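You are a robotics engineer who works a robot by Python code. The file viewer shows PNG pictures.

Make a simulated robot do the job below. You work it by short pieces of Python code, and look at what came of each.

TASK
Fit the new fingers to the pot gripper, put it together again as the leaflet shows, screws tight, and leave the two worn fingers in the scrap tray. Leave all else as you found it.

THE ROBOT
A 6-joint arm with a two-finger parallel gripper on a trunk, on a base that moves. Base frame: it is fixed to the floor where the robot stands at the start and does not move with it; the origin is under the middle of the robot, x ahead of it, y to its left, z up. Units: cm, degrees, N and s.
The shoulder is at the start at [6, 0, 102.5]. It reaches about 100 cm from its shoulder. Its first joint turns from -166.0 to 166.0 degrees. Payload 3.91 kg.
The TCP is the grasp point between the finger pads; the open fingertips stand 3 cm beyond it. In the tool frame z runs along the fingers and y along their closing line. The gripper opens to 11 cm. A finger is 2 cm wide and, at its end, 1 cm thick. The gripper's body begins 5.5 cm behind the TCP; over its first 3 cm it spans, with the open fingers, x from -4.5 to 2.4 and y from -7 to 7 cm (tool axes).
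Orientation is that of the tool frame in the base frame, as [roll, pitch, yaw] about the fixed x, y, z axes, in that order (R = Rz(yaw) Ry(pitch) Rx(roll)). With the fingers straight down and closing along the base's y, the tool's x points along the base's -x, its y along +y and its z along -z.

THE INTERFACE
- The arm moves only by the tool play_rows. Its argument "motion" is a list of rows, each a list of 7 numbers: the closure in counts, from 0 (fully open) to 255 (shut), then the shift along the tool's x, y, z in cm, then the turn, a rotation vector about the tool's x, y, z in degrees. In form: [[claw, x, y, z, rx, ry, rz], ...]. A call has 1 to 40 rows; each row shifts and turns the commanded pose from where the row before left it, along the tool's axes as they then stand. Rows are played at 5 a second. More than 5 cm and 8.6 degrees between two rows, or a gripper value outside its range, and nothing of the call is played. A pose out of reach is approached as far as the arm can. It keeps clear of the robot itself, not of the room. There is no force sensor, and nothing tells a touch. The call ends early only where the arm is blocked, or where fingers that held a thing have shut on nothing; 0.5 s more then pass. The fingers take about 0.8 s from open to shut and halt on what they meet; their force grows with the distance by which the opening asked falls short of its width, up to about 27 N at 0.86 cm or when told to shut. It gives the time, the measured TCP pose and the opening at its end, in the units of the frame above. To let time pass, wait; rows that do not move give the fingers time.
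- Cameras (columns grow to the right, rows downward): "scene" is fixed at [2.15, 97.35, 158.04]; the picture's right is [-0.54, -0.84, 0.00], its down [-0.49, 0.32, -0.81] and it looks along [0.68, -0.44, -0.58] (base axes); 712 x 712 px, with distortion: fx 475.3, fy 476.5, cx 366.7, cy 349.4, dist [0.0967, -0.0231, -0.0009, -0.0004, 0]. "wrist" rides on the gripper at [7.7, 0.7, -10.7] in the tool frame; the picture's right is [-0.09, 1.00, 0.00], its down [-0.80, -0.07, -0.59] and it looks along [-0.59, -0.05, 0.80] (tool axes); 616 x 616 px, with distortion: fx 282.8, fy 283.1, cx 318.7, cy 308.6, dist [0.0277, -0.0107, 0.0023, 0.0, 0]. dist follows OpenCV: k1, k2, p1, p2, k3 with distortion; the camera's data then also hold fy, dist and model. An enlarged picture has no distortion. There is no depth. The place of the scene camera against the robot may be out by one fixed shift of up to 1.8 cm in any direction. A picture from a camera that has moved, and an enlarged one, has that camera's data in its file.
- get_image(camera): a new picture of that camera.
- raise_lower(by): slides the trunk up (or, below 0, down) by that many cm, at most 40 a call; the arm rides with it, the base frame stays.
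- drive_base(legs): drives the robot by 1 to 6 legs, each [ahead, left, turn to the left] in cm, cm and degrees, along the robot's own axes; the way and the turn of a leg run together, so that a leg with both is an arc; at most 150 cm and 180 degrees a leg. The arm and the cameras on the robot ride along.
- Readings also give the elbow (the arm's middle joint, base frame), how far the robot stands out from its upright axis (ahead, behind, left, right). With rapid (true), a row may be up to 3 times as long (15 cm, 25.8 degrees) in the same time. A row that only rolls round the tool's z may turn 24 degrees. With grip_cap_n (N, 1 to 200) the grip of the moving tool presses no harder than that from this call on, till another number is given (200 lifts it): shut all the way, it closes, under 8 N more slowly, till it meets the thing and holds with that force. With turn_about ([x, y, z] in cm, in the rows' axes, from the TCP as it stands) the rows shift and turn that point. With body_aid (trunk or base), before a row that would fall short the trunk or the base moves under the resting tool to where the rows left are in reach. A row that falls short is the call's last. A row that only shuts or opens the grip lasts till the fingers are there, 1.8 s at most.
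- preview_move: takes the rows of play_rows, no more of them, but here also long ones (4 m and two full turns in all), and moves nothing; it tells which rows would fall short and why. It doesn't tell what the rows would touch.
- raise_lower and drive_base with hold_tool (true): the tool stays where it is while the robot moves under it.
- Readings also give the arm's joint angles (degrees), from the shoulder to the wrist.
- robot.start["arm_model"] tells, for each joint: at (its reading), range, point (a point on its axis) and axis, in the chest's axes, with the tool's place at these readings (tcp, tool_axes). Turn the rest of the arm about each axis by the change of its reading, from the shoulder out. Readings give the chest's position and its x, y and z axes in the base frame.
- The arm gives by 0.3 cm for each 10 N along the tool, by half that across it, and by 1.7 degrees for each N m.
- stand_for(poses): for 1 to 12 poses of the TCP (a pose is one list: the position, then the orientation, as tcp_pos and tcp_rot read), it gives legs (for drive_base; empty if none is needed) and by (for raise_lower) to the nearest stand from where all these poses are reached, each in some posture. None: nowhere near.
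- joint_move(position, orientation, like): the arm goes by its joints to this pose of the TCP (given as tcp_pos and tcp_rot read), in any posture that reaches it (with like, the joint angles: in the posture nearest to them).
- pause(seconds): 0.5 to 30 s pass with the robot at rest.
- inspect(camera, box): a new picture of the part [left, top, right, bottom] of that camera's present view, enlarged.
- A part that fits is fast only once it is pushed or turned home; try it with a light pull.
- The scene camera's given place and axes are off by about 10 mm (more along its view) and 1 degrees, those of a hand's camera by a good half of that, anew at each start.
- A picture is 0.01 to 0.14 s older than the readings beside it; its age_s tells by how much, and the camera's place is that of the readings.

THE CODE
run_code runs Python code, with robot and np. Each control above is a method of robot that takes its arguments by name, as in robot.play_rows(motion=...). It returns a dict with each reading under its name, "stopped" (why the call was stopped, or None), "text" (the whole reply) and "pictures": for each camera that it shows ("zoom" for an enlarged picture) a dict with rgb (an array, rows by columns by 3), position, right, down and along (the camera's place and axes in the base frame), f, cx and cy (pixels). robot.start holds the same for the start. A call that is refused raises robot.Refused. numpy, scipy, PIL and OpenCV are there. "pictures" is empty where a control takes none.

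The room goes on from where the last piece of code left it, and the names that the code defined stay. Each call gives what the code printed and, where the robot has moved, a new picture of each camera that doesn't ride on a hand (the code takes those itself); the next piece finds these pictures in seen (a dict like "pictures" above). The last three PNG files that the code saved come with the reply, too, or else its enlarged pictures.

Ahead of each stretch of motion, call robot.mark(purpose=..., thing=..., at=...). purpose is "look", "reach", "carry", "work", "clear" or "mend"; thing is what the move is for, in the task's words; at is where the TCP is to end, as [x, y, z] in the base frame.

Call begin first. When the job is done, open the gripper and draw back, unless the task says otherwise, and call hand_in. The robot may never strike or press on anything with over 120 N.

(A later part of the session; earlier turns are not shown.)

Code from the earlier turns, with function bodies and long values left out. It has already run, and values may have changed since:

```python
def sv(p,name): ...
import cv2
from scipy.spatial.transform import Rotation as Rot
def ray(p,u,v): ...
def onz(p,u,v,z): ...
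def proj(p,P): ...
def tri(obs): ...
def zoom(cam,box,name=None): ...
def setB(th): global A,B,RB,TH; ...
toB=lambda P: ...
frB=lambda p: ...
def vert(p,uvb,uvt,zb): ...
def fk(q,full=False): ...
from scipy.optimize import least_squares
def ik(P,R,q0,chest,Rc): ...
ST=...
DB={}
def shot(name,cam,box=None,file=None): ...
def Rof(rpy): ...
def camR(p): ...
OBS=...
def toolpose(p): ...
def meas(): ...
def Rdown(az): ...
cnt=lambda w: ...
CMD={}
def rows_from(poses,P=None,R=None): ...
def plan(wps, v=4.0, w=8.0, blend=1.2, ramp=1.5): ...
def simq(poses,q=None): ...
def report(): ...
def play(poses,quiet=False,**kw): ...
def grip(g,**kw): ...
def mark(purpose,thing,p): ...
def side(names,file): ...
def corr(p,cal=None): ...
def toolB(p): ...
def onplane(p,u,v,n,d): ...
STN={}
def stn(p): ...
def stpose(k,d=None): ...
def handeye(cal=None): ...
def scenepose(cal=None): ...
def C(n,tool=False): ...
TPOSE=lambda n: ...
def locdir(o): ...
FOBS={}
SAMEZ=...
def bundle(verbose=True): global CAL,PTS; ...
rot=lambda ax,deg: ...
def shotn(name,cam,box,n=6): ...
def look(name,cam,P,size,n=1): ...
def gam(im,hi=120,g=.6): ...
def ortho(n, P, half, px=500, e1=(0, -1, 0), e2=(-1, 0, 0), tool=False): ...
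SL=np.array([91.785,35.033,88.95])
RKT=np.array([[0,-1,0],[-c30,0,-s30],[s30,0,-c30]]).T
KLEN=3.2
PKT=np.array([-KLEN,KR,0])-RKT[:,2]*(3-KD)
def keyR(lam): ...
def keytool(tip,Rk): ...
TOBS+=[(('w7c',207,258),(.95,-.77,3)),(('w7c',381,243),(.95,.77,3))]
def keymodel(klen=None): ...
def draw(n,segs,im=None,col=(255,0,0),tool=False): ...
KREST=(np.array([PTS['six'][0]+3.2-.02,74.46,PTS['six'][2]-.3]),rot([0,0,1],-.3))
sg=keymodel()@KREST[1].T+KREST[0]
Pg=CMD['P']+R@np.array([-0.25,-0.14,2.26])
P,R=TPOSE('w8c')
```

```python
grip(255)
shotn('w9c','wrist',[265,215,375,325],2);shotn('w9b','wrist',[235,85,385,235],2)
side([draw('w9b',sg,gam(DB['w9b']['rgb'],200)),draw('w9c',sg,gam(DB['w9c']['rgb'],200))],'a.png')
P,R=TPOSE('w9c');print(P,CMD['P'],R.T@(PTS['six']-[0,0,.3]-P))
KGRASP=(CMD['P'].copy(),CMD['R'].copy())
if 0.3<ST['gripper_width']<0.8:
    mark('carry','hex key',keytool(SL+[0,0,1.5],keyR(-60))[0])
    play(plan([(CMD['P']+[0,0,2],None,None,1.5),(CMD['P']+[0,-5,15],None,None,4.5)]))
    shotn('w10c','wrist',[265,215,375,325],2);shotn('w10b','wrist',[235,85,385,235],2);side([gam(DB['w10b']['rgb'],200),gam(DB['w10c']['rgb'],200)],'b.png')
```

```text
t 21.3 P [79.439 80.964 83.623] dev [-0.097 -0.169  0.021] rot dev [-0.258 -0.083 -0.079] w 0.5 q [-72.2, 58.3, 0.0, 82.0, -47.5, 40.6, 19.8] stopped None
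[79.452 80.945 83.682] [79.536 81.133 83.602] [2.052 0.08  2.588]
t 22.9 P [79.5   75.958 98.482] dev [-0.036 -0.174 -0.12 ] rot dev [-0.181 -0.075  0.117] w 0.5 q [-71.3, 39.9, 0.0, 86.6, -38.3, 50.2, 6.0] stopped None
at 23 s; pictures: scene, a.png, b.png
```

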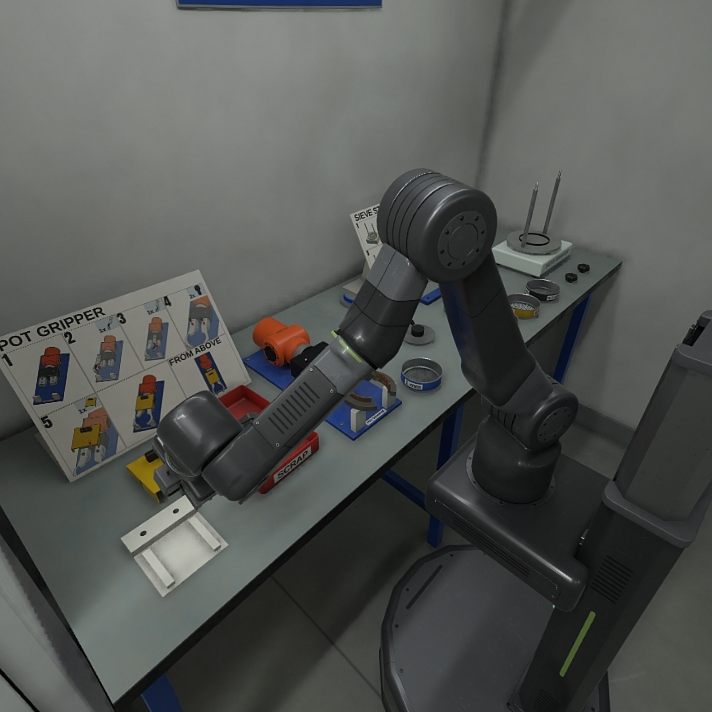

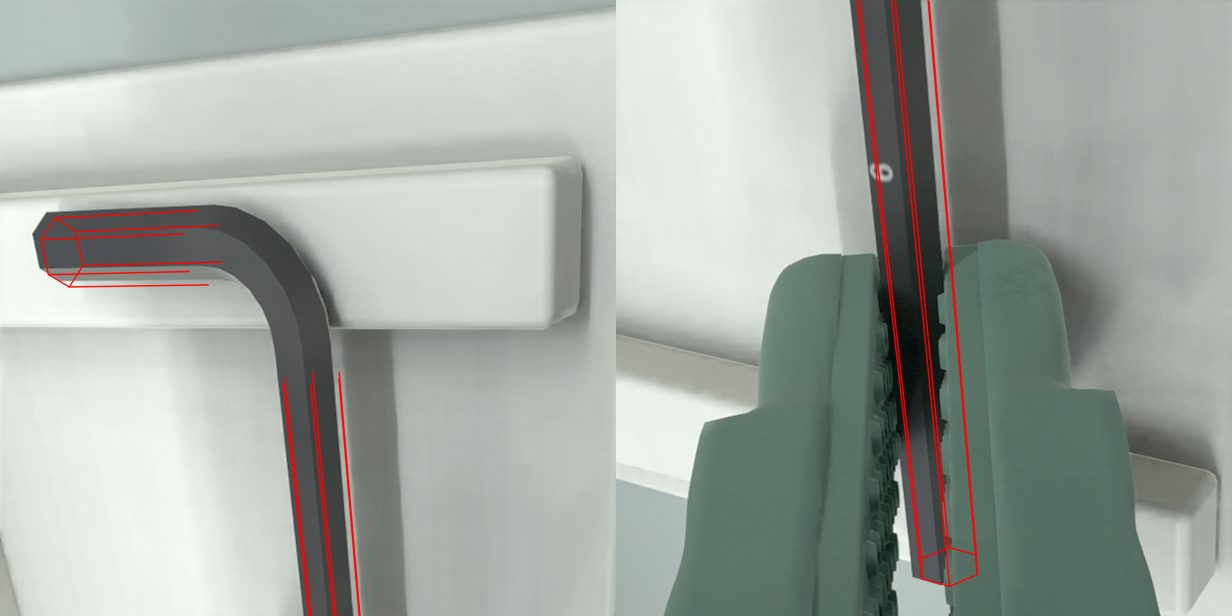

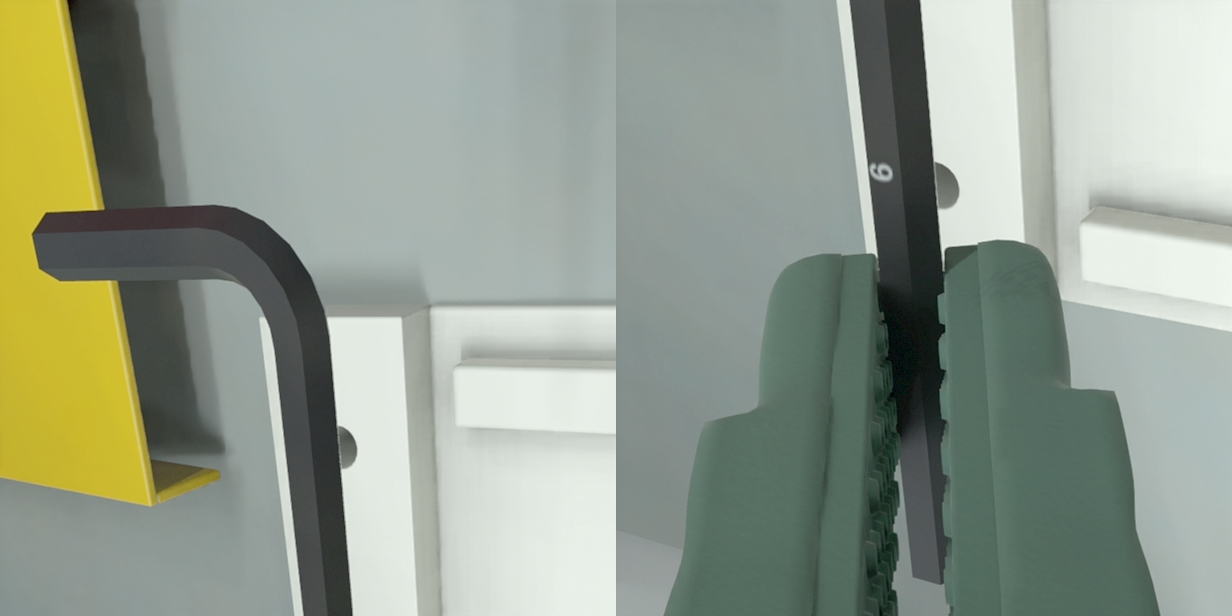

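```python
def fitpose(obs,P0,R0,tool,sp=.1,sr=1.0,extra=None):
    # obs: (picture, model point, (u,v)); prior P0,R0
    cs={n:C(n,tool) for n,_,_ in obs}
    def res(x):
        R=Rot.from_rotvec(np.radians(x[3:])).as_matrix()@R0;P=P0+x[:3]
        return np.concatenate([x[:3]/sp,x[3:]/sr]+[proj(cs[n],P+R@np.array(m))[0]-uv for n,m,uv in obs]+([extra(P,R)] if extra else []))
    s=least_squares(res,np.zeros(6));print('fit',s.x,'res',s.fun[6:].round(1))
    return P0+s.x[:3],Rot.from_rotvec(np.radians(s.x[3:])).as_matrix()@R0
hx=lambda a,r=.329:(0,r*np.cos(np.radians(a)),r*np.sin(np.radians(a)))
SIX=KREST[1].T@(PTS['six']-KREST[0]);print(SIX)
kp,kr=fitpose([('w10b',hx(180),(46,213)),('w10b',hx(120),(32,236)),('w10b',hx(60),(39,269)),('w10b',hx(0),(59,281)),('w10c',SIX,(265,172)),('w10c',(-3.2+.165,9.06,.285),(296,577)),('w10c',(-3.2-.165,9.06,.285),(324,584))],-RKT.T@PKT,RKT.T,True,
   extra=lambda P,R:np.array([(P+R@[-3.2,6.5,0])[1]/.02]))
print(kp,kr,kp+kr@[-3.2,6.5,0])
RKT=kr.T;PKT=-kr.T@kp
def fkB(q):
    ch=toB(ST['chest position']);Rc=RB.T@np.array(ST['chest axes']).T;P,R,pts=fk(q,True);return ch+Rc@P,Rc@R,np.array(pts)@Rc.T+ch
Pw,Rw=keytool(SL+[0,0,5],keyR(-60));q0=np.array(ST['joint angles'])
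for like in ([8,34,0,128,-47,-47,105],[-10,34,0,128,137,50,-80]):
    Q,e=simq([(Pw,Rw,0)],like);print(Q,e)
    for s in np.linspace(0,1,7):
        P,R,pts=fkB(q0+(Q[0]-q0)*s);print('  ',P.round(1),(P+R@kp).round(1),pts[5].round(1),R[:,2].round(2))
    Q2,e=simq([(*keytool(SL,keyR(l)),0) for l in range(-60,61,15)],Q[-1]);print(Q2.round(0))
```

```text
[-3.203  4.399  0.3  ]
fit [ 0.105 -0.001  0.004 -0.075 -0.398  0.176] res [-0.3  1.6 -0.  -0.8  0.1 -0.4  0.2 -0.5  0.3  0.2  0.8 -0.4 -0.5  0.3 -1.2]
[ 6.505 -2.772  4.184] [[-0.001 -1.     0.008]
 [-0.865 -0.003 -0.501]
 [ 0.501 -0.007 -0.865]] [ 0.007 -0.023  2.535]
[[ 10.013  30.434   0.    127.463 -52.962 -44.58  110.475]] 1.0779264590036402e-13
   [79.4 76.2 98.5] [83.9 69.7 96.3] [ 69.2  76.3 116.3] [ 0.5  -0.   -0.87]
   [88.  69.2 96.8] [90.1 62.5 92.5] [ 78.   67.5 114.6] [ 0.49  0.08 -0.87]
   [94.  60.8 95.6] [93.8 55.4 89.5] [ 83.9  57.2 113.1] [ 0.49  0.18 -0.85]
   [97.3 51.9 95.1] [95.2 49.  87.7] [ 86.6  46.4 111.7] [ 0.52  0.27 -0.81]
   [97.9 43.1 95.3] [95.  43.6 87.7] [ 86.2  35.9 110.5] [ 0.57  0.35 -0.74]
   [96.4 35.1 96.4] [93.7 39.1 89.7] [ 83.1  26.6 109.5] [ 0.65  0.41 -0.64]
   [93.2 28.3 98.4] [91.8 35.  94. ] [ 77.9  19.3 108.7] [ 0.75  0.44 -0.5 ]
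[[   9.   39.    0.  128.  -45.  -50.  101.]
 [  17.   42.    0.  121.  -72.  -53.  109.]
 [  20.   45.    0.  112.  -94.  -59.  117.]
 [  21.   49.    0.  102. -110.  -67.  122.]
 [  19.   52.    0.   92. -122.  -76.  125.]
 [  16.   56.    0.   83. -132.  -86.  125.]
 [  12.   59.    0.   74. -140.  -95.  123.]
 [   8.   61.    0.   67. -148. -103.  119.]
 [   3.   63.    0.   62. -156. -111.  113.]]
[[ 18.531  27.327   0.    109.713  96.6    41.014 -38.373]] 5.751319679171619e-12
   [79.4 76.2 98.5] [83.9 69.7 96.3] [ 69.2  76.3 116.3] [ 0.5  -0.   -0.87]
   [84.2 64.5 94.5] [85.2 57.2 90.8] [ 79.9  65.6 114.5] [ 0.21 -0.06 -0.98]
   [85.4 55.4 92.2] [82.7 49.3 87.4] [ 85.7  53.4 112.6] [-0.02  0.1  -1.  ]
   [85.8 49.1 91.7] [80.6 45.8 86.3] [ 87.   41.8 110.8] [-0.06  0.36 -0.93]
   [87.4 43.9 92.9] [81.4 44.5 87.4] [ 85.2  32.  109.5] [ 0.11  0.58 -0.81]
   [90.4 37.5 95.4] [85.8 41.9 90.1] [ 81.7  24.7 108.8] [ 0.42  0.63 -0.65]
   [93.2 28.3 98.4] [91.8 35.  94. ] [ 77.9  19.3 108.7] [ 0.75  0.44 -0.5 ]
[[ 20.  36.   0. 111. 106.  44. -53.]
 [ 19.  39.   0. 102.  88.  52. -43.]
 [ 17.  42.   0.  94.  76.  61. -39.]
 [ 15.  46.   0.  85.  67.  71. -37.]
 [ 11.  50.   0.  77.  59.  81. -37.]
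 [  7.  54.   0.  69.  53.  91. -39.]
 [  3.  57.   0.  62.  47. 100. -42.]
 [ -2.  60.   0.  57.  41. 108. -47.]
 [ -7.  62.   0.  53.  34. 115. -54.]]
at 23 s; pictures: none, as the robot has not moved
```

```python
def swing(q0,q1,tip0,tip1,n=6):
    out=[]
    for s in np.linspace(0,1,n+1)[1:]:
        R=Rot.from_matrix(fkB(q0+(q1-q0)*s)[1]).as_matrix();out.append((tip0+(tip1-tip0)*s-R@kp,R,None))
    return out
SL=np.array([91.78,35.02,88.99]);SR=np.array([91.78,28.63,88.99])
wps=swing(q0,Q[0],CMD['P']+CMD['R']@kp,SL+[0,0,5])[:-1]+[(*keytool(SL+[0,0,4.5],keyR(-60)),None),(*keytool(SL+[0,0,1.0],keyR(-60)),None,2)]
ps=plan(wps,v=4.5,w=8.2);Q3,e=simq(ps);print(len(ps),e,np.abs(np.diff(Q3,axis=0)).max(0),Q3[-1])
print(robot.preview_move(motion=rows_from(ps))['text'])
play(ps)
shot('w11','wrist',None,'a.png');look('s11','scene',SL+[0,0,1],50,4);look('w11a','wrist',SL+[0,0,1],110,4);side([gam(DB['s11']['f32'],150),gam(DB['w11a']['f32'],150)],'b.png')
```

```text
25 1.892838633966356e-11 [4.633 2.811 0.    3.238 8.754 3.146 6.335] [ 20.042  34.227   0.    110.812 103.938  43.386 -49.847]
every row is in reach
t 28.9 P [93.014 28.211 94.531] dev [-0.138 -0.068  0.051] rot dev [-0.573  0.051 -0.003] w 0.5 q [19.7, 34.0, 0.0, 111.2, 104.3, 42.9, -50.5] stopped None
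at 29 s; pictures: scene, a.png, b.png
```

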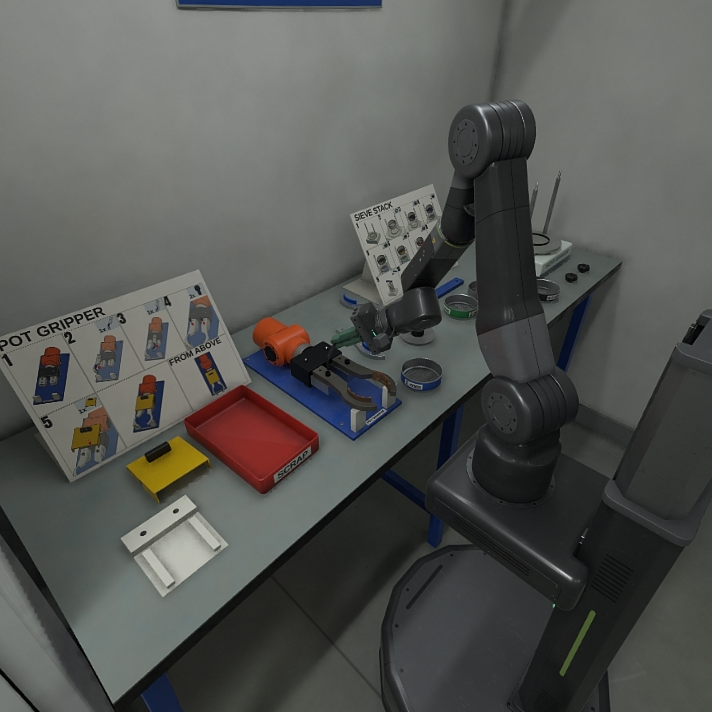

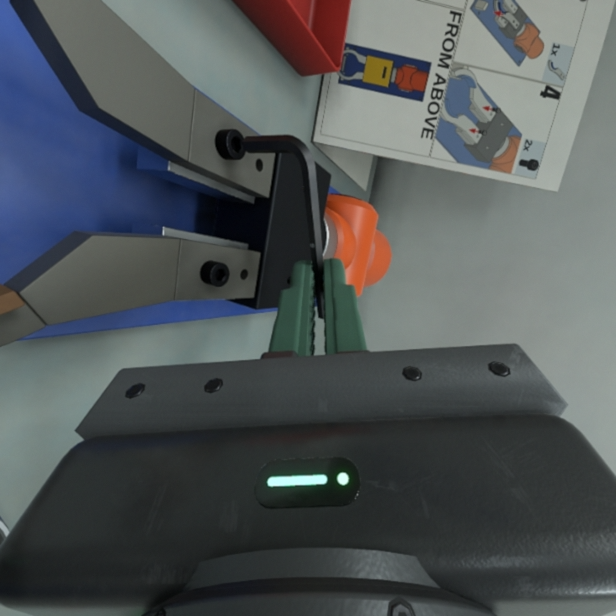

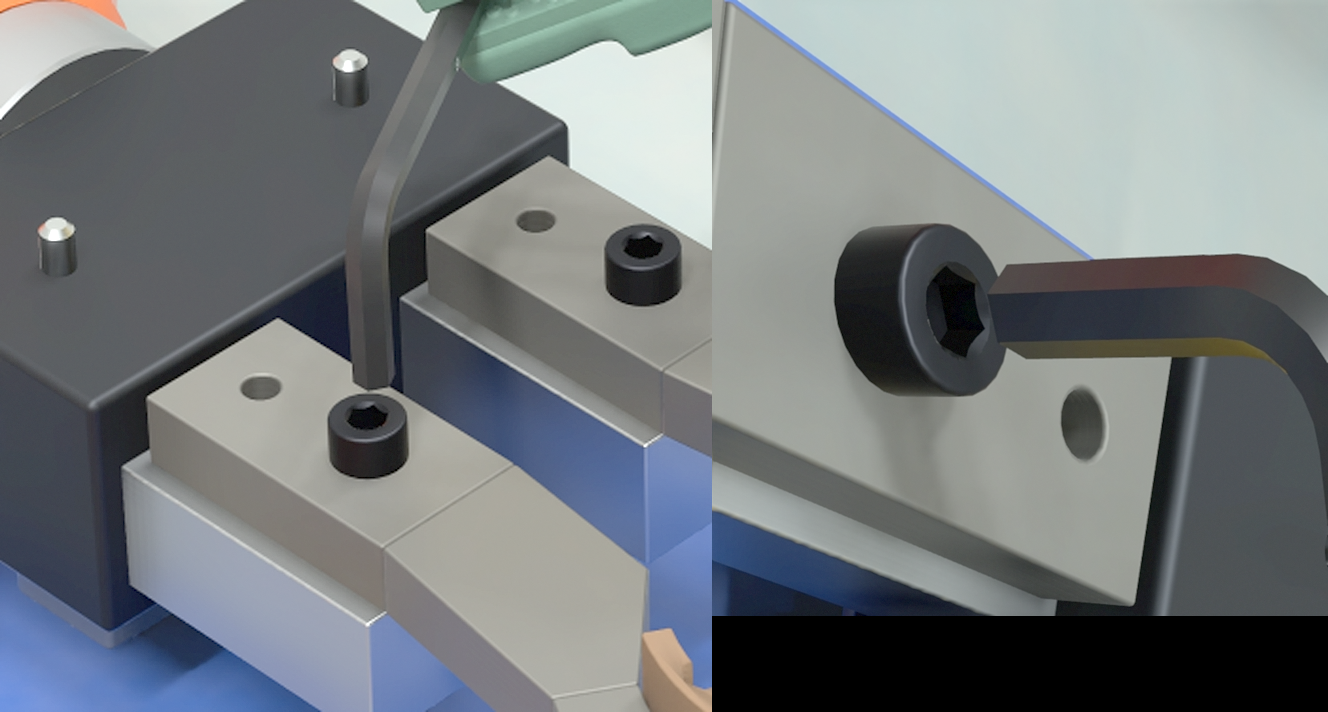

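```python
shotn('w11b','wrist',[160,210,275,325],4);shotn('w11c','wrist',[0,200,150,350],2);shotn('w11d','wrist',[235,85,385,235],3)
side([gam(DB['w11b']['f32'],150),gam(DB['w11c']['f32'],150)],'a.png')
def grid(im,half,step=.25):
    im=im.copy();px=im.shape[0];c=(px-1)/2
    cv2.line(im,(int(c),0),(int(c),px),(0,255,0),1);cv2.line(im,(0,int(c)),(px,int(c)),(0,255,0),1)
    for r in (.37,.64): cv2.circle(im,(int(c*16),int(c*16)),int(r/half*px/2*16),(255,0,0),1,cv2.LINE_AA,4)
    return im
side([grid(gam(ortho(n,S,.9,360),60),.9) for n,S in [('s11',SL),('w11a',SL),('s11',SR),('w11b',SR)]],'b.png')
side([gam(DB['w11d']['f32'],150),gam(DB['w10b']['f32'],150)],'c.png')
```

```text
at 29 s; pictures: a.png, b.png, c.png
```

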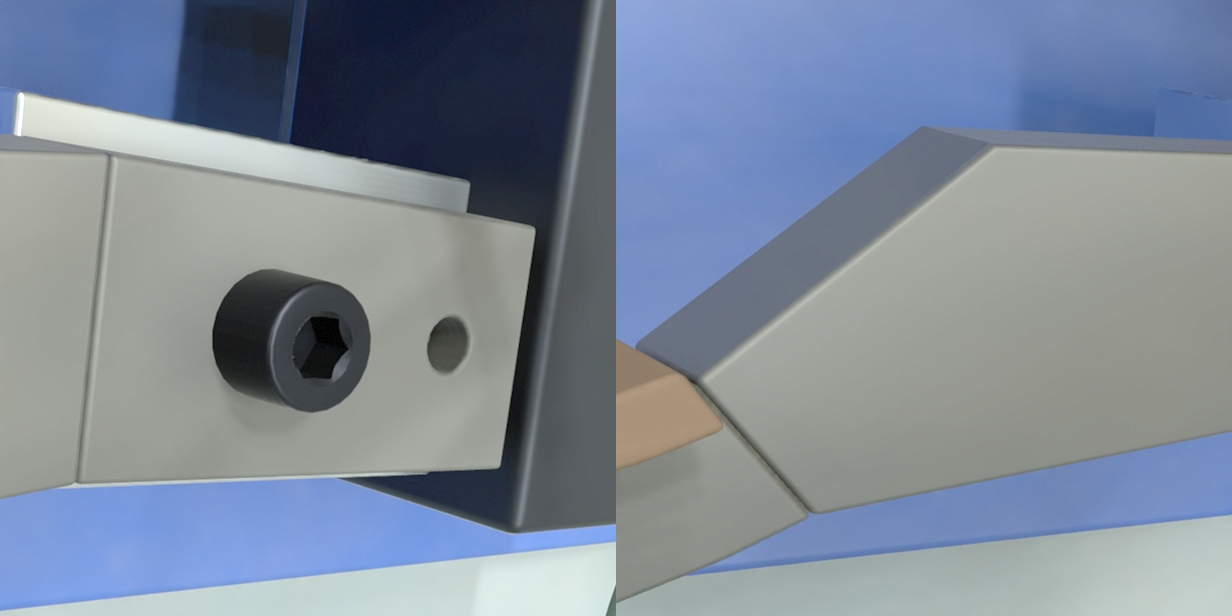

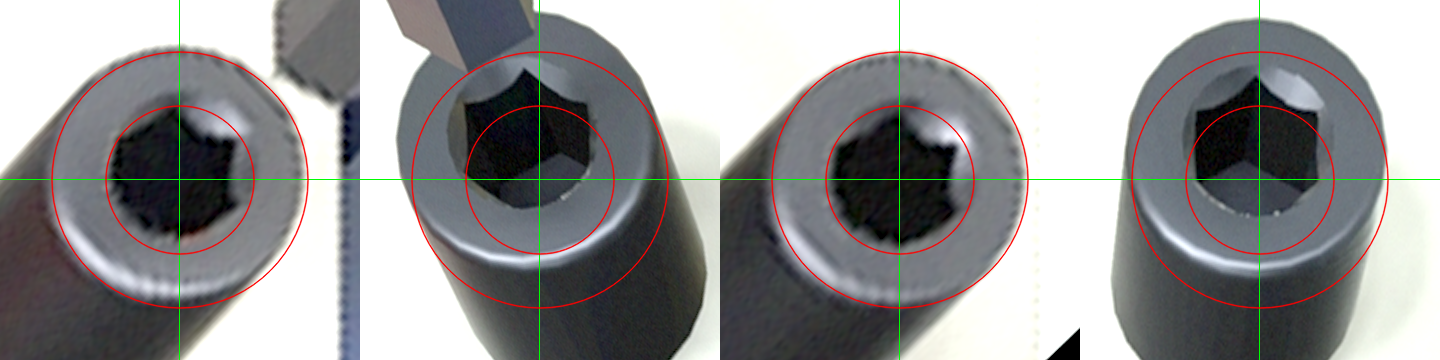

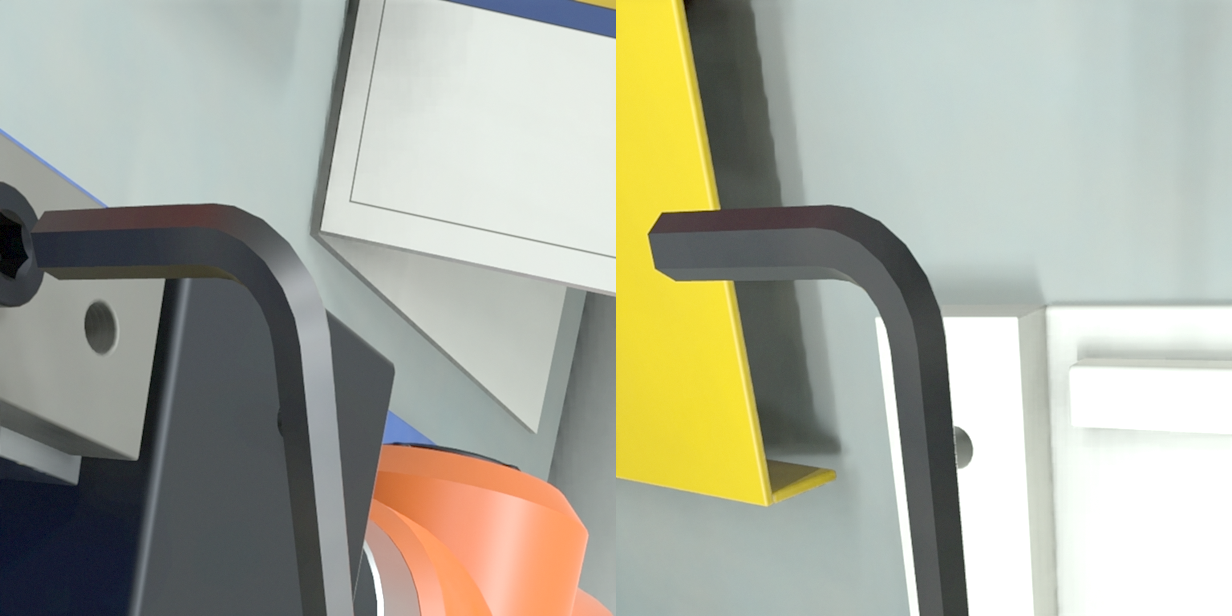

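```python
def o2p(n,P,half,px,u,v):
    s=2*half/px;X=np.array(P)+(u-(px-1)/2)*s*np.array([0,-1,0])+(v-(px-1)/2)*s*np.array([-1,0,0]);uv=proj(C(n),X)[0];return (n,float(uv[0]),float(uv[1]))
OBS['SL']=[o2p('s11',SL,.9,360,176,173),o2p('w11a',SL,.9,360,163,135)]
OBS['SR']=[o2p('s11',SR,.9,360,182,178),o2p('w11b',SR,.9,360,178,141)]
OBS['pL']=[('s11',260.5,386),('w11a',373,423.5),('w11d',102,327)]
OBS['pR']=[('s11',536,220),('w11b',449,345)]
OBS['oRi']+=[('w11c',377,147)];OBS['oRk']+=[('w11c',194,515)]
OBS['oRc1']=[('s11',426,230),('w11b',536,228)];OBS['oRc2']=[('s11',549,157),('w11b',500,468)];OBS['oLc2']=[('s11',278,319),('w11a',421,606)]
SAMEZ[3]+=['pL','pR','oRc1','oRc2','oLc2'];SAMEZ.append(['SL','SR'])
FOBS['ktip']=[('s11',372,376),('w11a',303.5,311.5)]
bundle(['SL','SR','pL','pR','ktip','oRi','oRk','f1h1','six'])
print(STN[stn(DB['w11'])]['d'],kp)
P,R=TPOSE('w11');print(P+R@PTS['ktip'],P+R@kp,Rot.from_matrix(R@kr@keyR(-60).T).as_rotvec(degrees=True))
```

```text
CAL [ 0.001  0.044 -0.397  0.137 -0.15   0.159 -0.61  -0.478  0.626  0.047  0.771 -0.35 ] cost 37.48246126273483
sd  [0.038 0.036 0.06  0.066 0.06  0.067 0.197 0.196 0.117 0.094 0.095 0.076]
f1h1 [110.977  11.345  81.357] [('Z2', [0.2, 0.2]), ('w1c', [0.1, 0.3])]
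oRi [86.414 29.697 88.295] [('Z1', [-1.1, 0.4]), ('w1b', [-0.6, 0.2]), ('w2b', [-0.2, 0.8]), ('w11c', [-0.6, 0.8])]
oRk [85.241 26.441 88.254] [('w1b', [-1.3, 0.3]), ('w2b', [0.7, 0.4]), ('w11c', [0.2, -0.3])]
six [80.673 78.876 81.775] [('w5a', [0.1, 0.2]), ('s5b', [0.0, -0.1]), ('Z3', [0.1, 0.5]), ('w7c', [-0.3, -0.2])]
SL [91.831 35.022 89.069] [('s11', [-0.2, -0.4]), ('w11a', [-0.3, -0.1])]
SR [91.794 28.61  89.076] [('s11', [-0.1, 0.1]), ('w11b', [-0.1, 0.1])]
pL [94.428 35.012 88.29 ] [('s11', [-0.1, 0.6]), ('w11a', [0.1, 0.1]), ('w11d', [-0.0, 0.2])]
pR [94.392 28.598 88.275] [('s11', [0.1, 0.3]), ('w11b', [0.2, 0.1])]
ktip [ 6.53  -2.82   4.262] [('s11', [1.0, 2.2]), ('w11a', [1.6, 0.2])]
[-0.009 -0.018 -0.041  0.011  0.011  0.001] [ 6.505 -2.772  4.184]
[91.713 34.956 89.894] [91.689 34.912 89.975] [-0.548  0.064  0.04 ]
at 29 s; pictures: none, as the robot has not moved
```

```python
def delta(frm,to,dR=np.eye(3),base=None):
    P,R=(CMD['P'],CMD['R']) if base is None else base
    return np.array(to)+dR@(P-np.array(frm)),dR@R
kp=PTS['ktip'].copy();PKT=-kr.T@kp
tip=P+R@kp;dR=rot([1,0,0],.5)
mark('work','left screw',delta(tip,PTS['SL']-[0,0,.45],dR)[0])
play(plan([(*delta(tip,PTS['SL']+[0,0,.12],dR),None,.5)]))
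def keyviews(tag,S,file='a.png'):
    look('s'+tag,'scene',S+[0,0,.8],44,3);shotn('w'+tag,'wrist',[200,95,305,200],3);side([gam(DB['s'+tag]['f32'],120),gam(DB['w'+tag]['f32'],120)],file)
keyviews('12',PTS['SL'])
```

```text
t 29.9 P [93.219 28.253 93.81 ] dev [-0.051 -0.052  0.093] rot dev [-0.299  0.064  0.02 ] w 0.5 q [20.0, 35.6, 0.0, 111.1, 105.6, 43.9, -52.1] stopped None
at 30 s; pictures: scene, a.png
```

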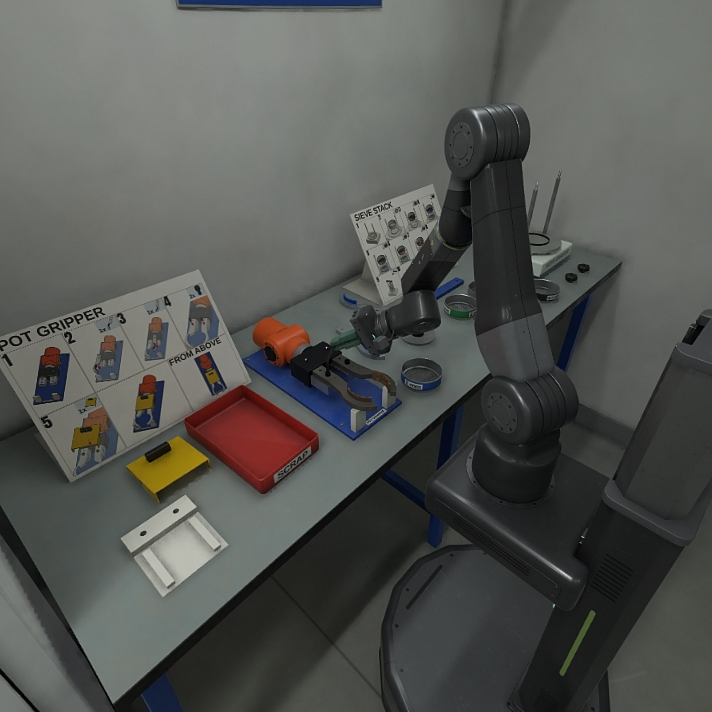

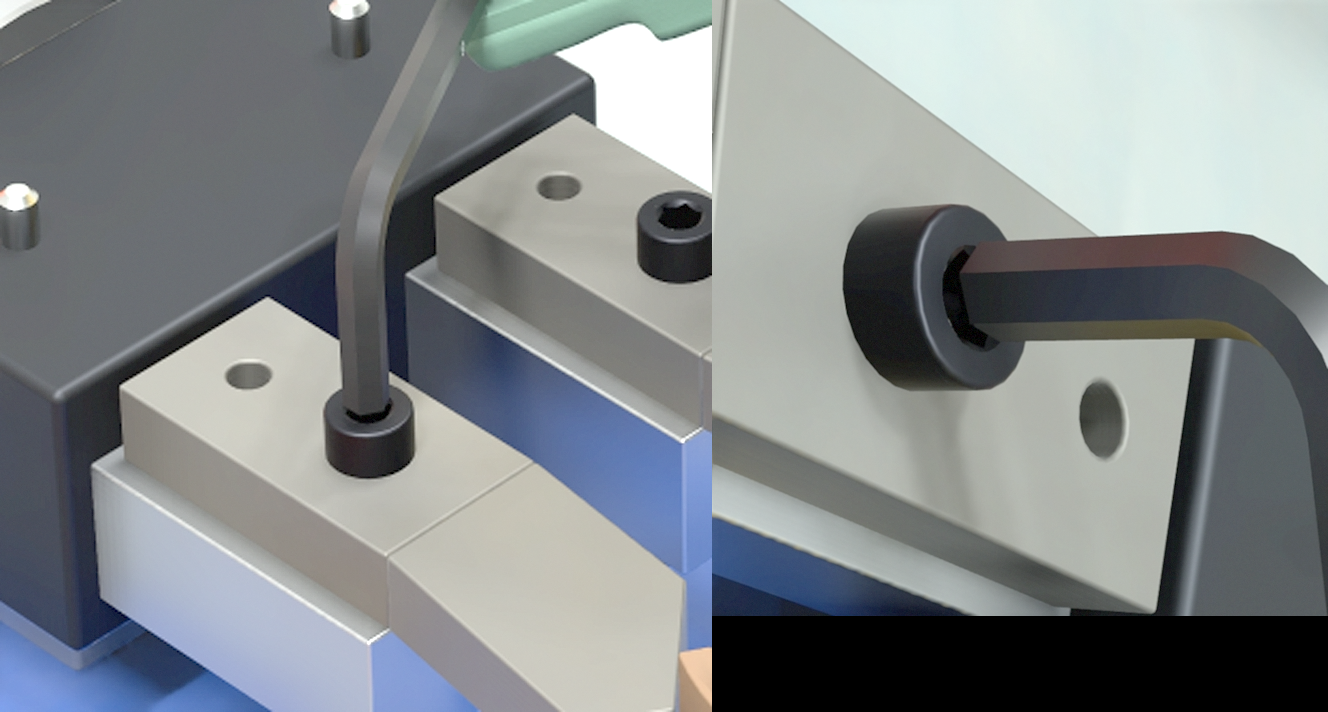

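```python
play(plan([(CMD['P']+[-.02,-.04,-.6],None,None,.3)]))
keyviews('13',PTS['SL'])
P,R=TPOSE('w13');print(P+R@kp,Rot.from_matrix(R@kr@keyR(-60).T).as_rotvec(degrees=True))
```

```text
t 31.1 P [93.164 28.168 93.212] dev [-0.087 -0.097  0.095] rot dev [-0.292  0.002 -0.071] w 0.5 q [20.2, 36.7, 0.0, 111.2, 106.5, 44.4, -53.6] stopped None
[91.741 34.921 88.691] [0.237 0.039 0.072]
at 31 s; pictures: scene, a.png
```

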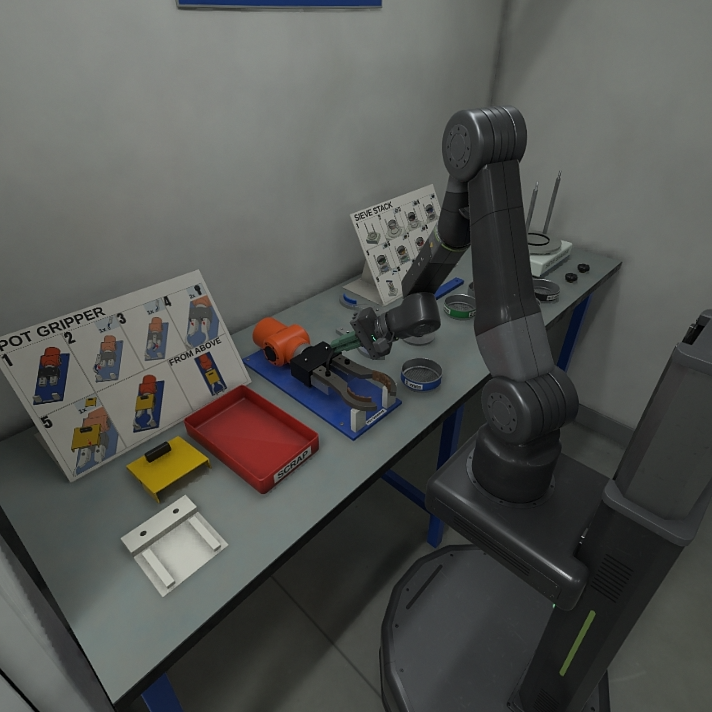

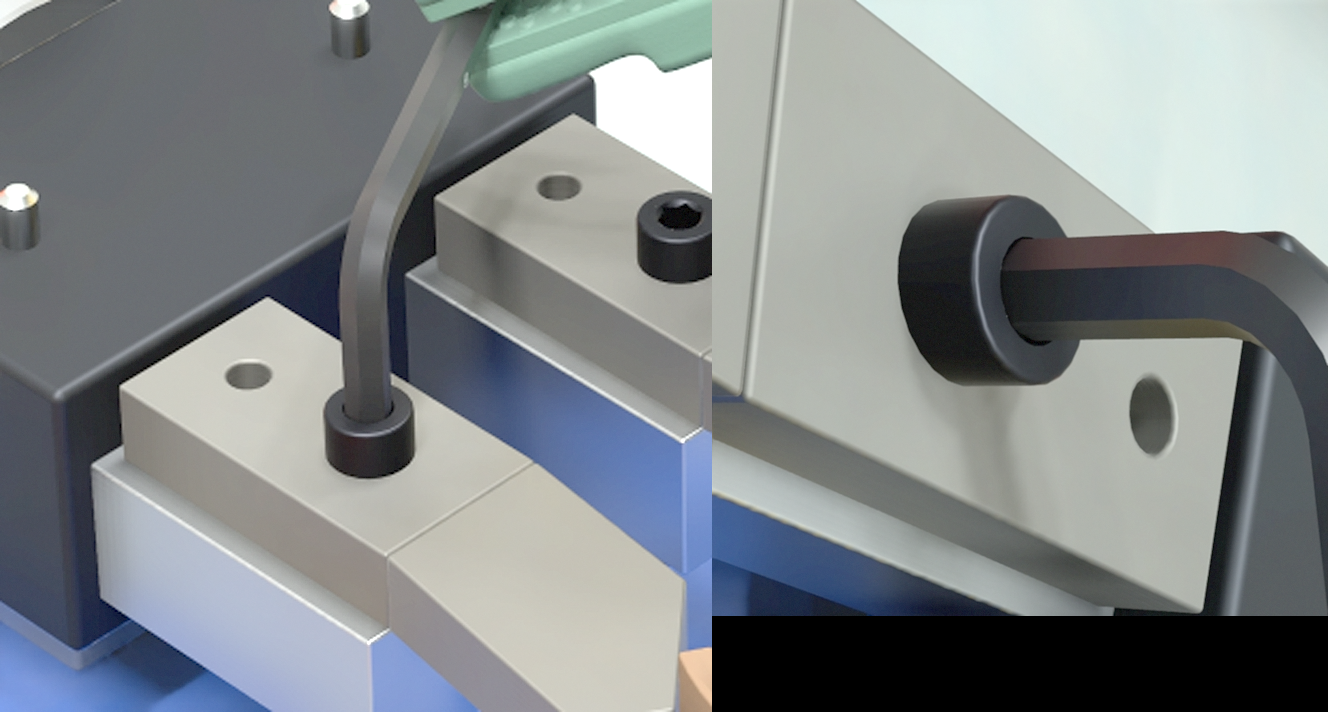

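```python
def arc(deg,dz=0.,w=4.,centre=None):
    c=CMD['P']+CMD['R']@kp if centre is None else np.array(centre);n=int(np.ceil(abs(deg)/w))+1;out=[]
    for i in range(1,n+1):
        s=1. if i==n else (i-.5)/(n-1)
        out.append((*delta(c,c+[0,0,dz*s],rot([0,0,1],deg*s)),CMD['g']))
    return out
print(CMD['P']+CMD['R']@kp)
play(arc(20,-.04,3))
keyviews('14',PTS['SL']);shot('w14f','wrist',None,'b.png')
P,R=TPOSE('w14');print(P+R@kp,Rot.from_matrix(R@kr@keyR(-60).T).as_rotvec(degrees=True))
```

```text
[91.903 35.091 88.606]
t 33.2 P [95.408 29.11  93.142] dev [-0.096 -0.028  0.065] rot dev [-0.111  0.225  0.367] w 0.5 q [18.5, 40.5, 0.0, 99.3, 83.6, 54.6, -41.6] stopped None
[91.821 35.012 88.647] [ 0.368  0.322 20.306]
at 33 s; pictures: scene, a.png, b.png
```

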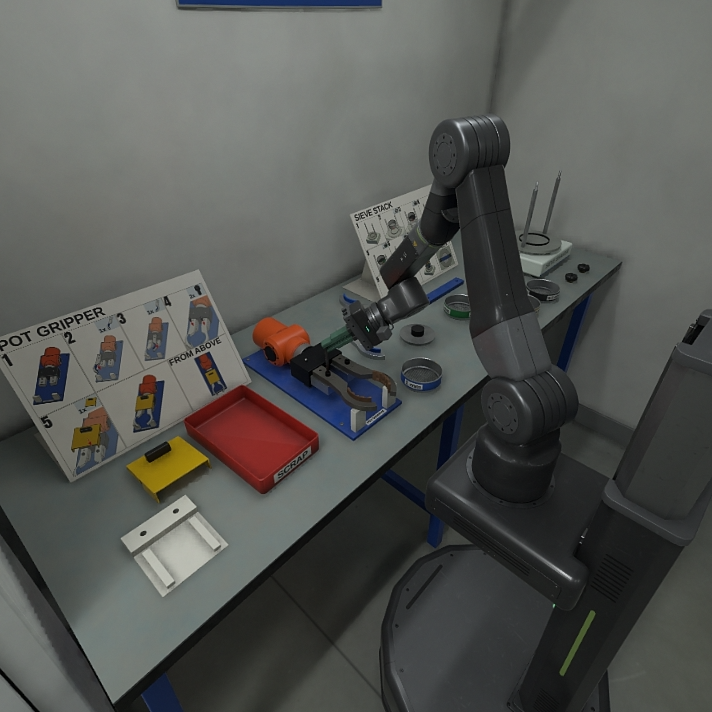

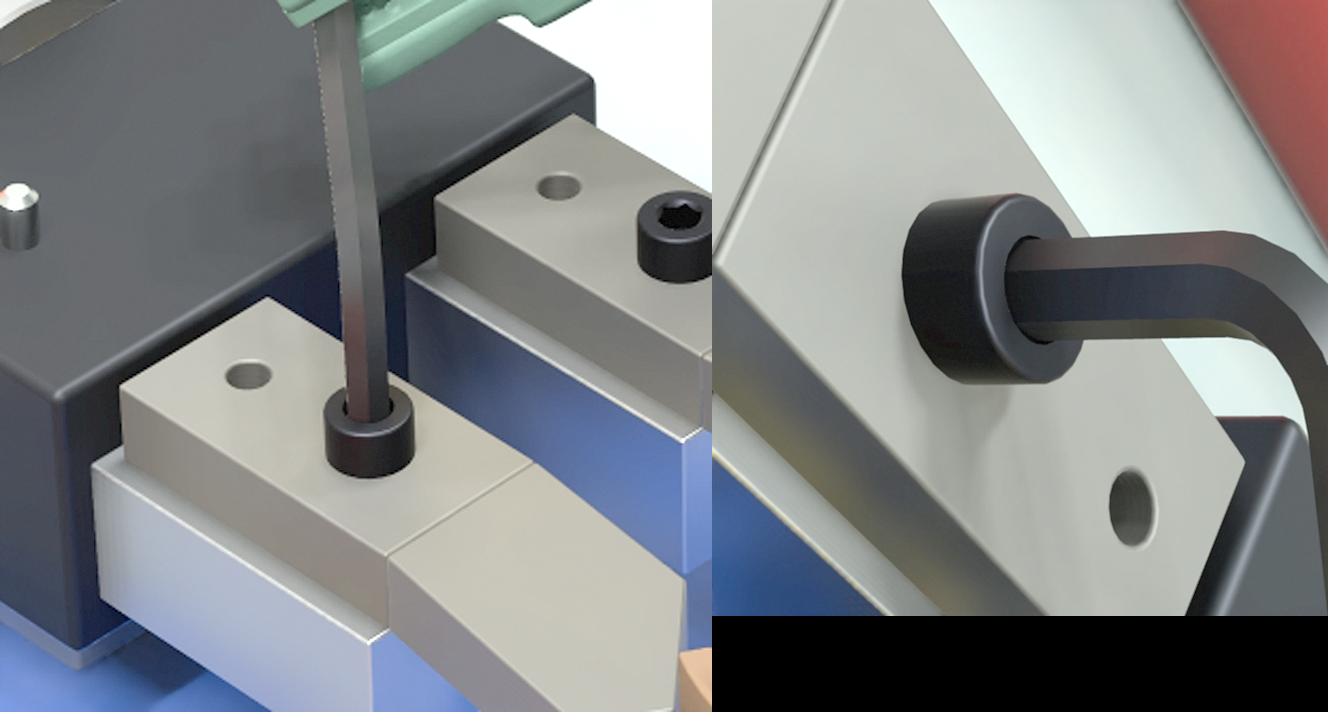

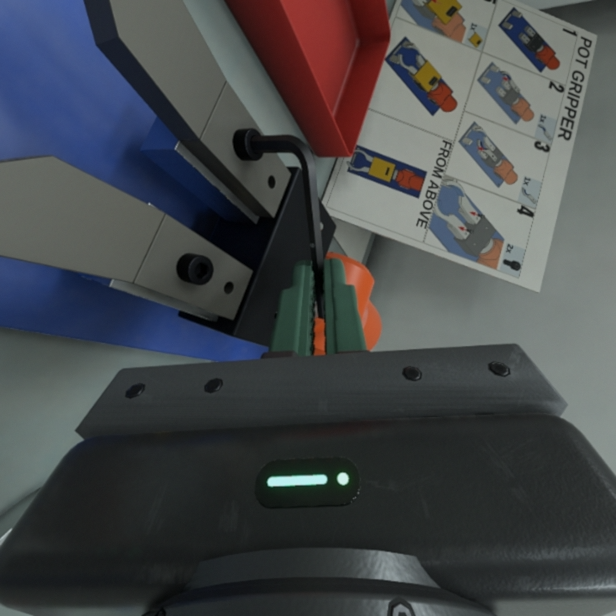

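```python
def crop(n,c,h,s=6): return cv2.resize(DB[n]['f32'][c[1]-h:c[1]+h,c[0]-h:c[0]+h],None,fx=s,fy=s,interpolation=cv2.INTER_CUBIC)
a,b=crop('s13',(368,425),60,4),crop('s14',(368,425),60,4)
side([gam(a,40),gam(b,40),np.clip(128+20*(b-a),0,255).astype(np.uint8)],'a.png')
side([gam(crop('w13',(280,290),110,3),60),gam(crop('w14',(283,289),110,3),60)],'b.png')
```

```text
at 33 s; pictures: a.png, b.png
```

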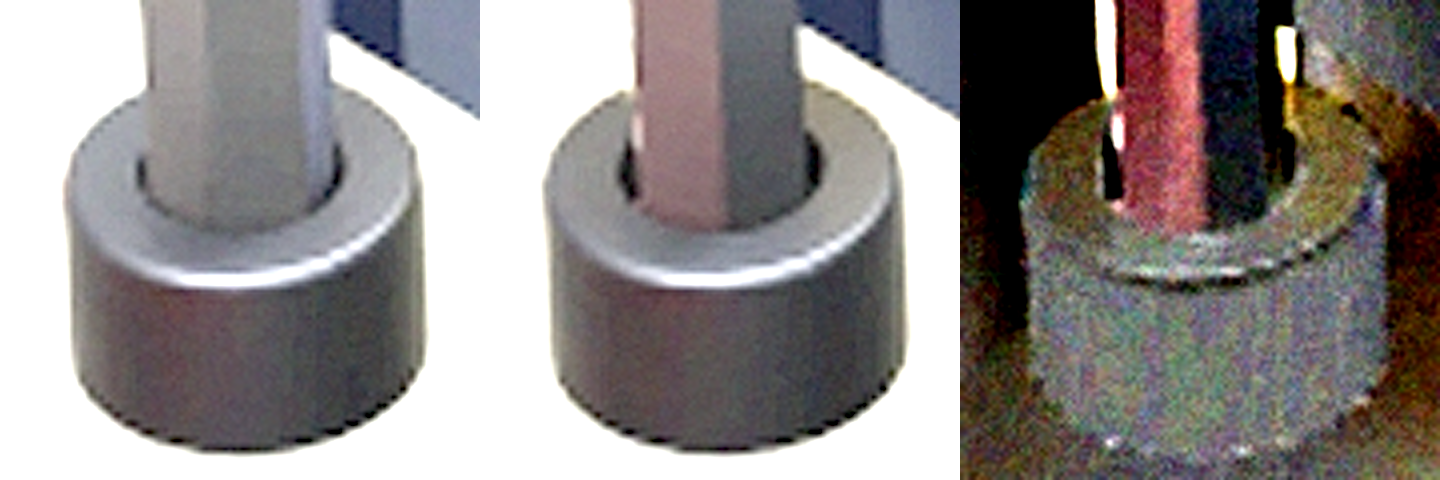

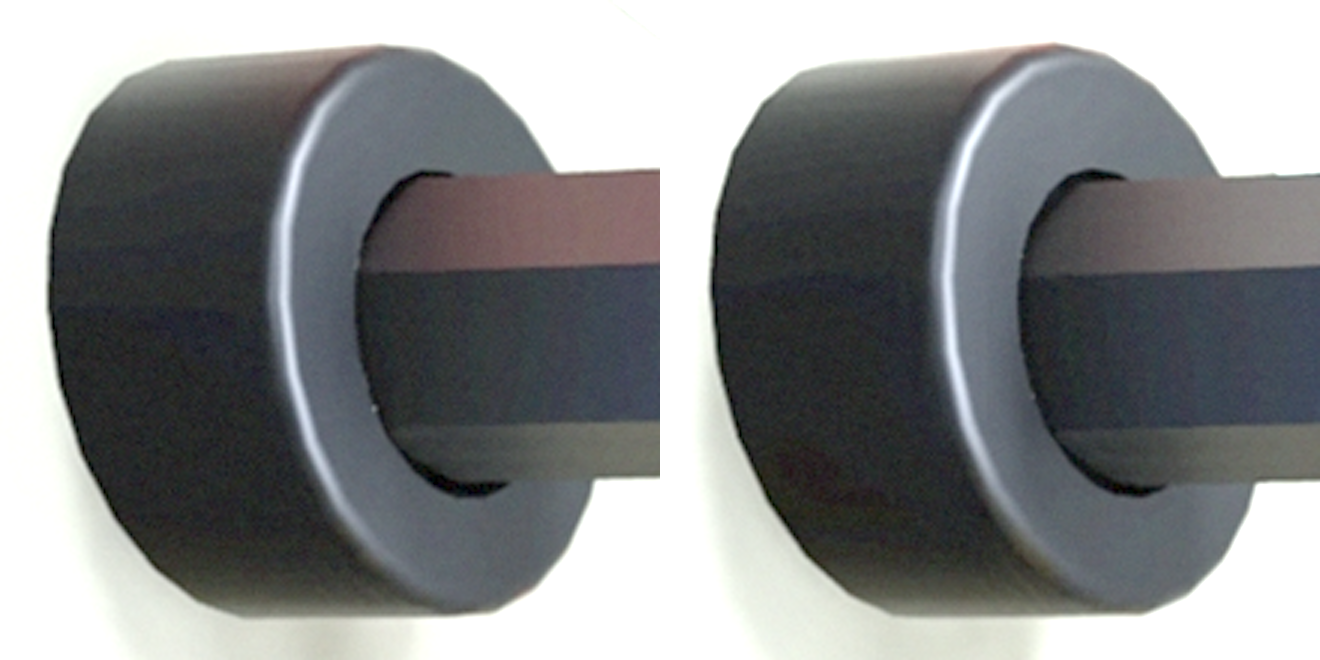

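```python
cap=onplane(C('s2'),88,586,[0,1,0],37.6);print(cap,onplane(C('s2'),100,489,[0,1,0],36.3),onplane(C('s2'),265,527,[0,1,0],31.8),onplane(C('s2'),225,492,[0,1,0],31.8))
box=np.array([[x,y,-5.5] for x in(-2.4,2.4) for y in(-6.3,)])
for l in (0,30):
    P,R=keytool(PTS['SL']-[0,0,.45],keyR(l));print(l,(P+box@R.T).round(1))
play(arc(70,0.02,5))
keyviews('15',PTS['SL']);shot('w15f','wrist',None,'b.png')
P,R=TPOSE('w15');print(P+R@kp,Rot.from_matrix(R@kr@keyR(30).T).as_rotvec(degrees=True))
```

```text
[110.329  37.6    86.437] [110.457  36.3    90.733] [105.327  31.8    88.971] [107.846  31.8    89.582]
0 [[100.8  24.9  90.5]
 [ 96.   24.9  90.5]]
30 [[104.7  30.8  90.5]
 [100.6  28.3  90.5]]
t 36.5 P [98.603 36.144 93.212] dev [-0.125 -0.294  0.114] rot dev [-0.047  0.304 -0.005] w 0.5 q [2.8, 57.6, 0.0, 61.9, 47.2, 99.9, -41.8] stopped None
[91.853 34.823 88.704] [-0.105  0.795 -0.023]
at 37 s; pictures: scene, a.png, b.png
```

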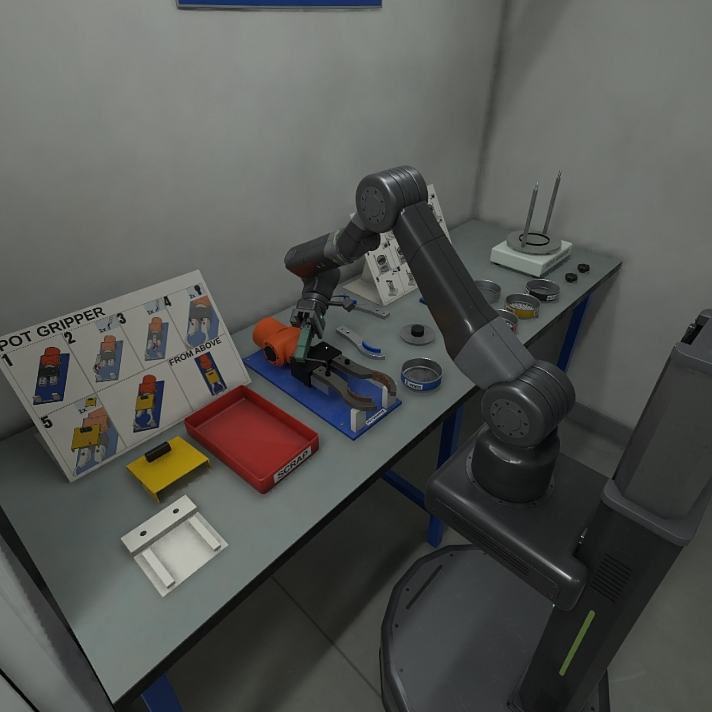

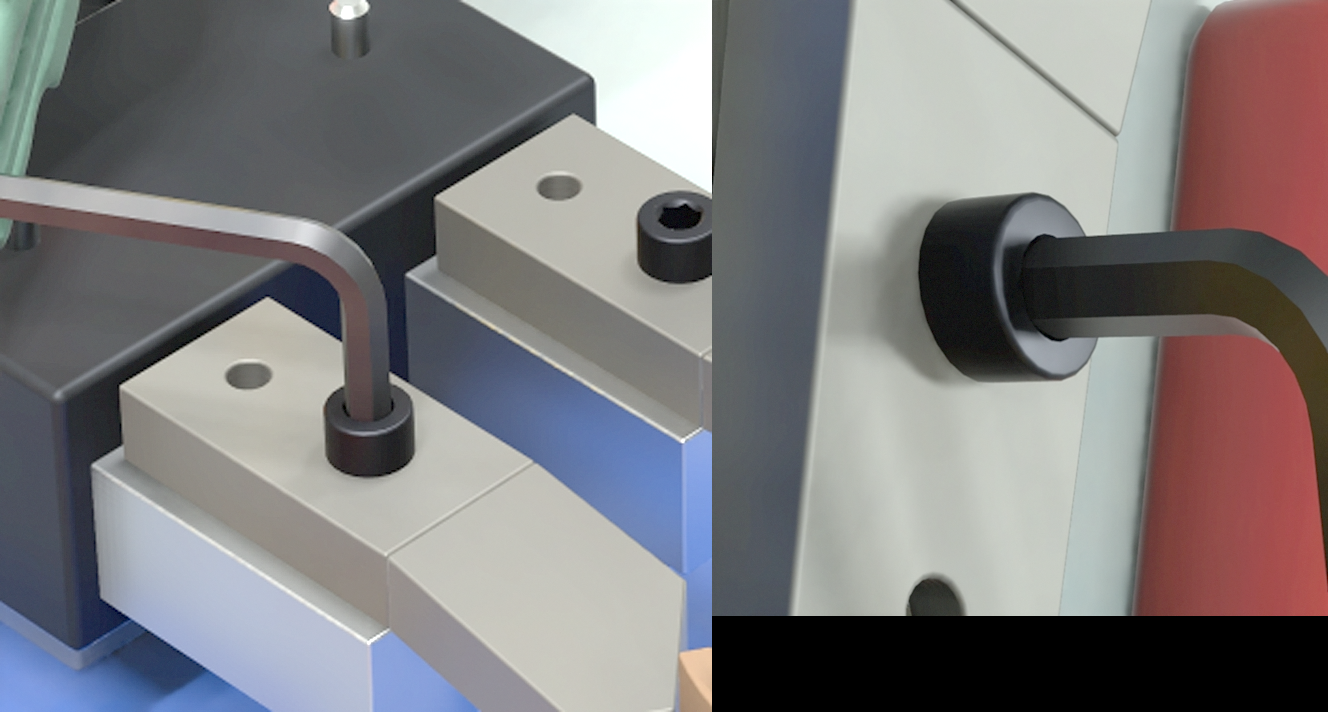

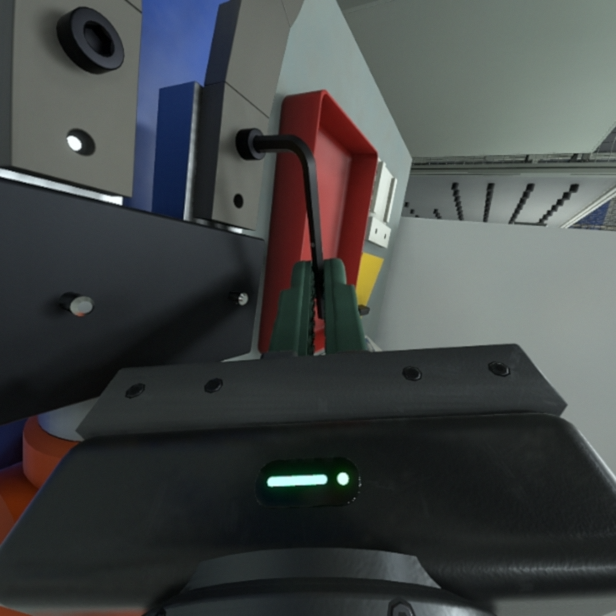

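```python
shotn('w15a','wrist',[20,0,190,170],2);shotn('w15b','wrist',[20,250,130,360],2);shotn('w15c','wrist',[170,180,310,320],2)
RK60=rot([0,0,1],-90)@CMD['R'];OFF60=np.array([91.903,35.091,88.606])-PTS['SL']+[0,0,.42]
tip=CMD['P']+CMD['R']@kp
tR=PTS['SR']+OFF60
mark('carry','hex key',tR-RK60@kp)
ps=plan([(*delta(tip,tip+[0,0,1.3],rot([0,0,1],-3)),None,.6),(tR+[0,0,1.6]-RK60@kp,RK60,None),(tR+[0,0,.15]-RK60@kp,RK60,None,.7)],blend=.8)
play(ps)
keyviews('16',PTS['SR'])
look('w16L','wrist',PTS['SL'],100,3);look('s16L','scene',PTS['SL'],44,4)
side([grid(gam(ortho(n,S,.9,360),60),.9) for n,S in [('s16L',PTS['SL']),('w16L',PTS['SL'])]],'b.png')
side([gam(DB[n]['f32'],150) for n in ('w15a','w15b','w15c')],'c.png')
```

```text
t 40.4 P [93.295 21.638 93.811] dev [ 0.082 -0.215  0.117] rot dev [-0.131  0.026  0.167] w 0.5 q [28.5, 36.9, 0.0, 106.7, 94.9, 48.3, -46.7] stopped None
at 40 s; pictures: scene, a.png, b.png, c.png
```

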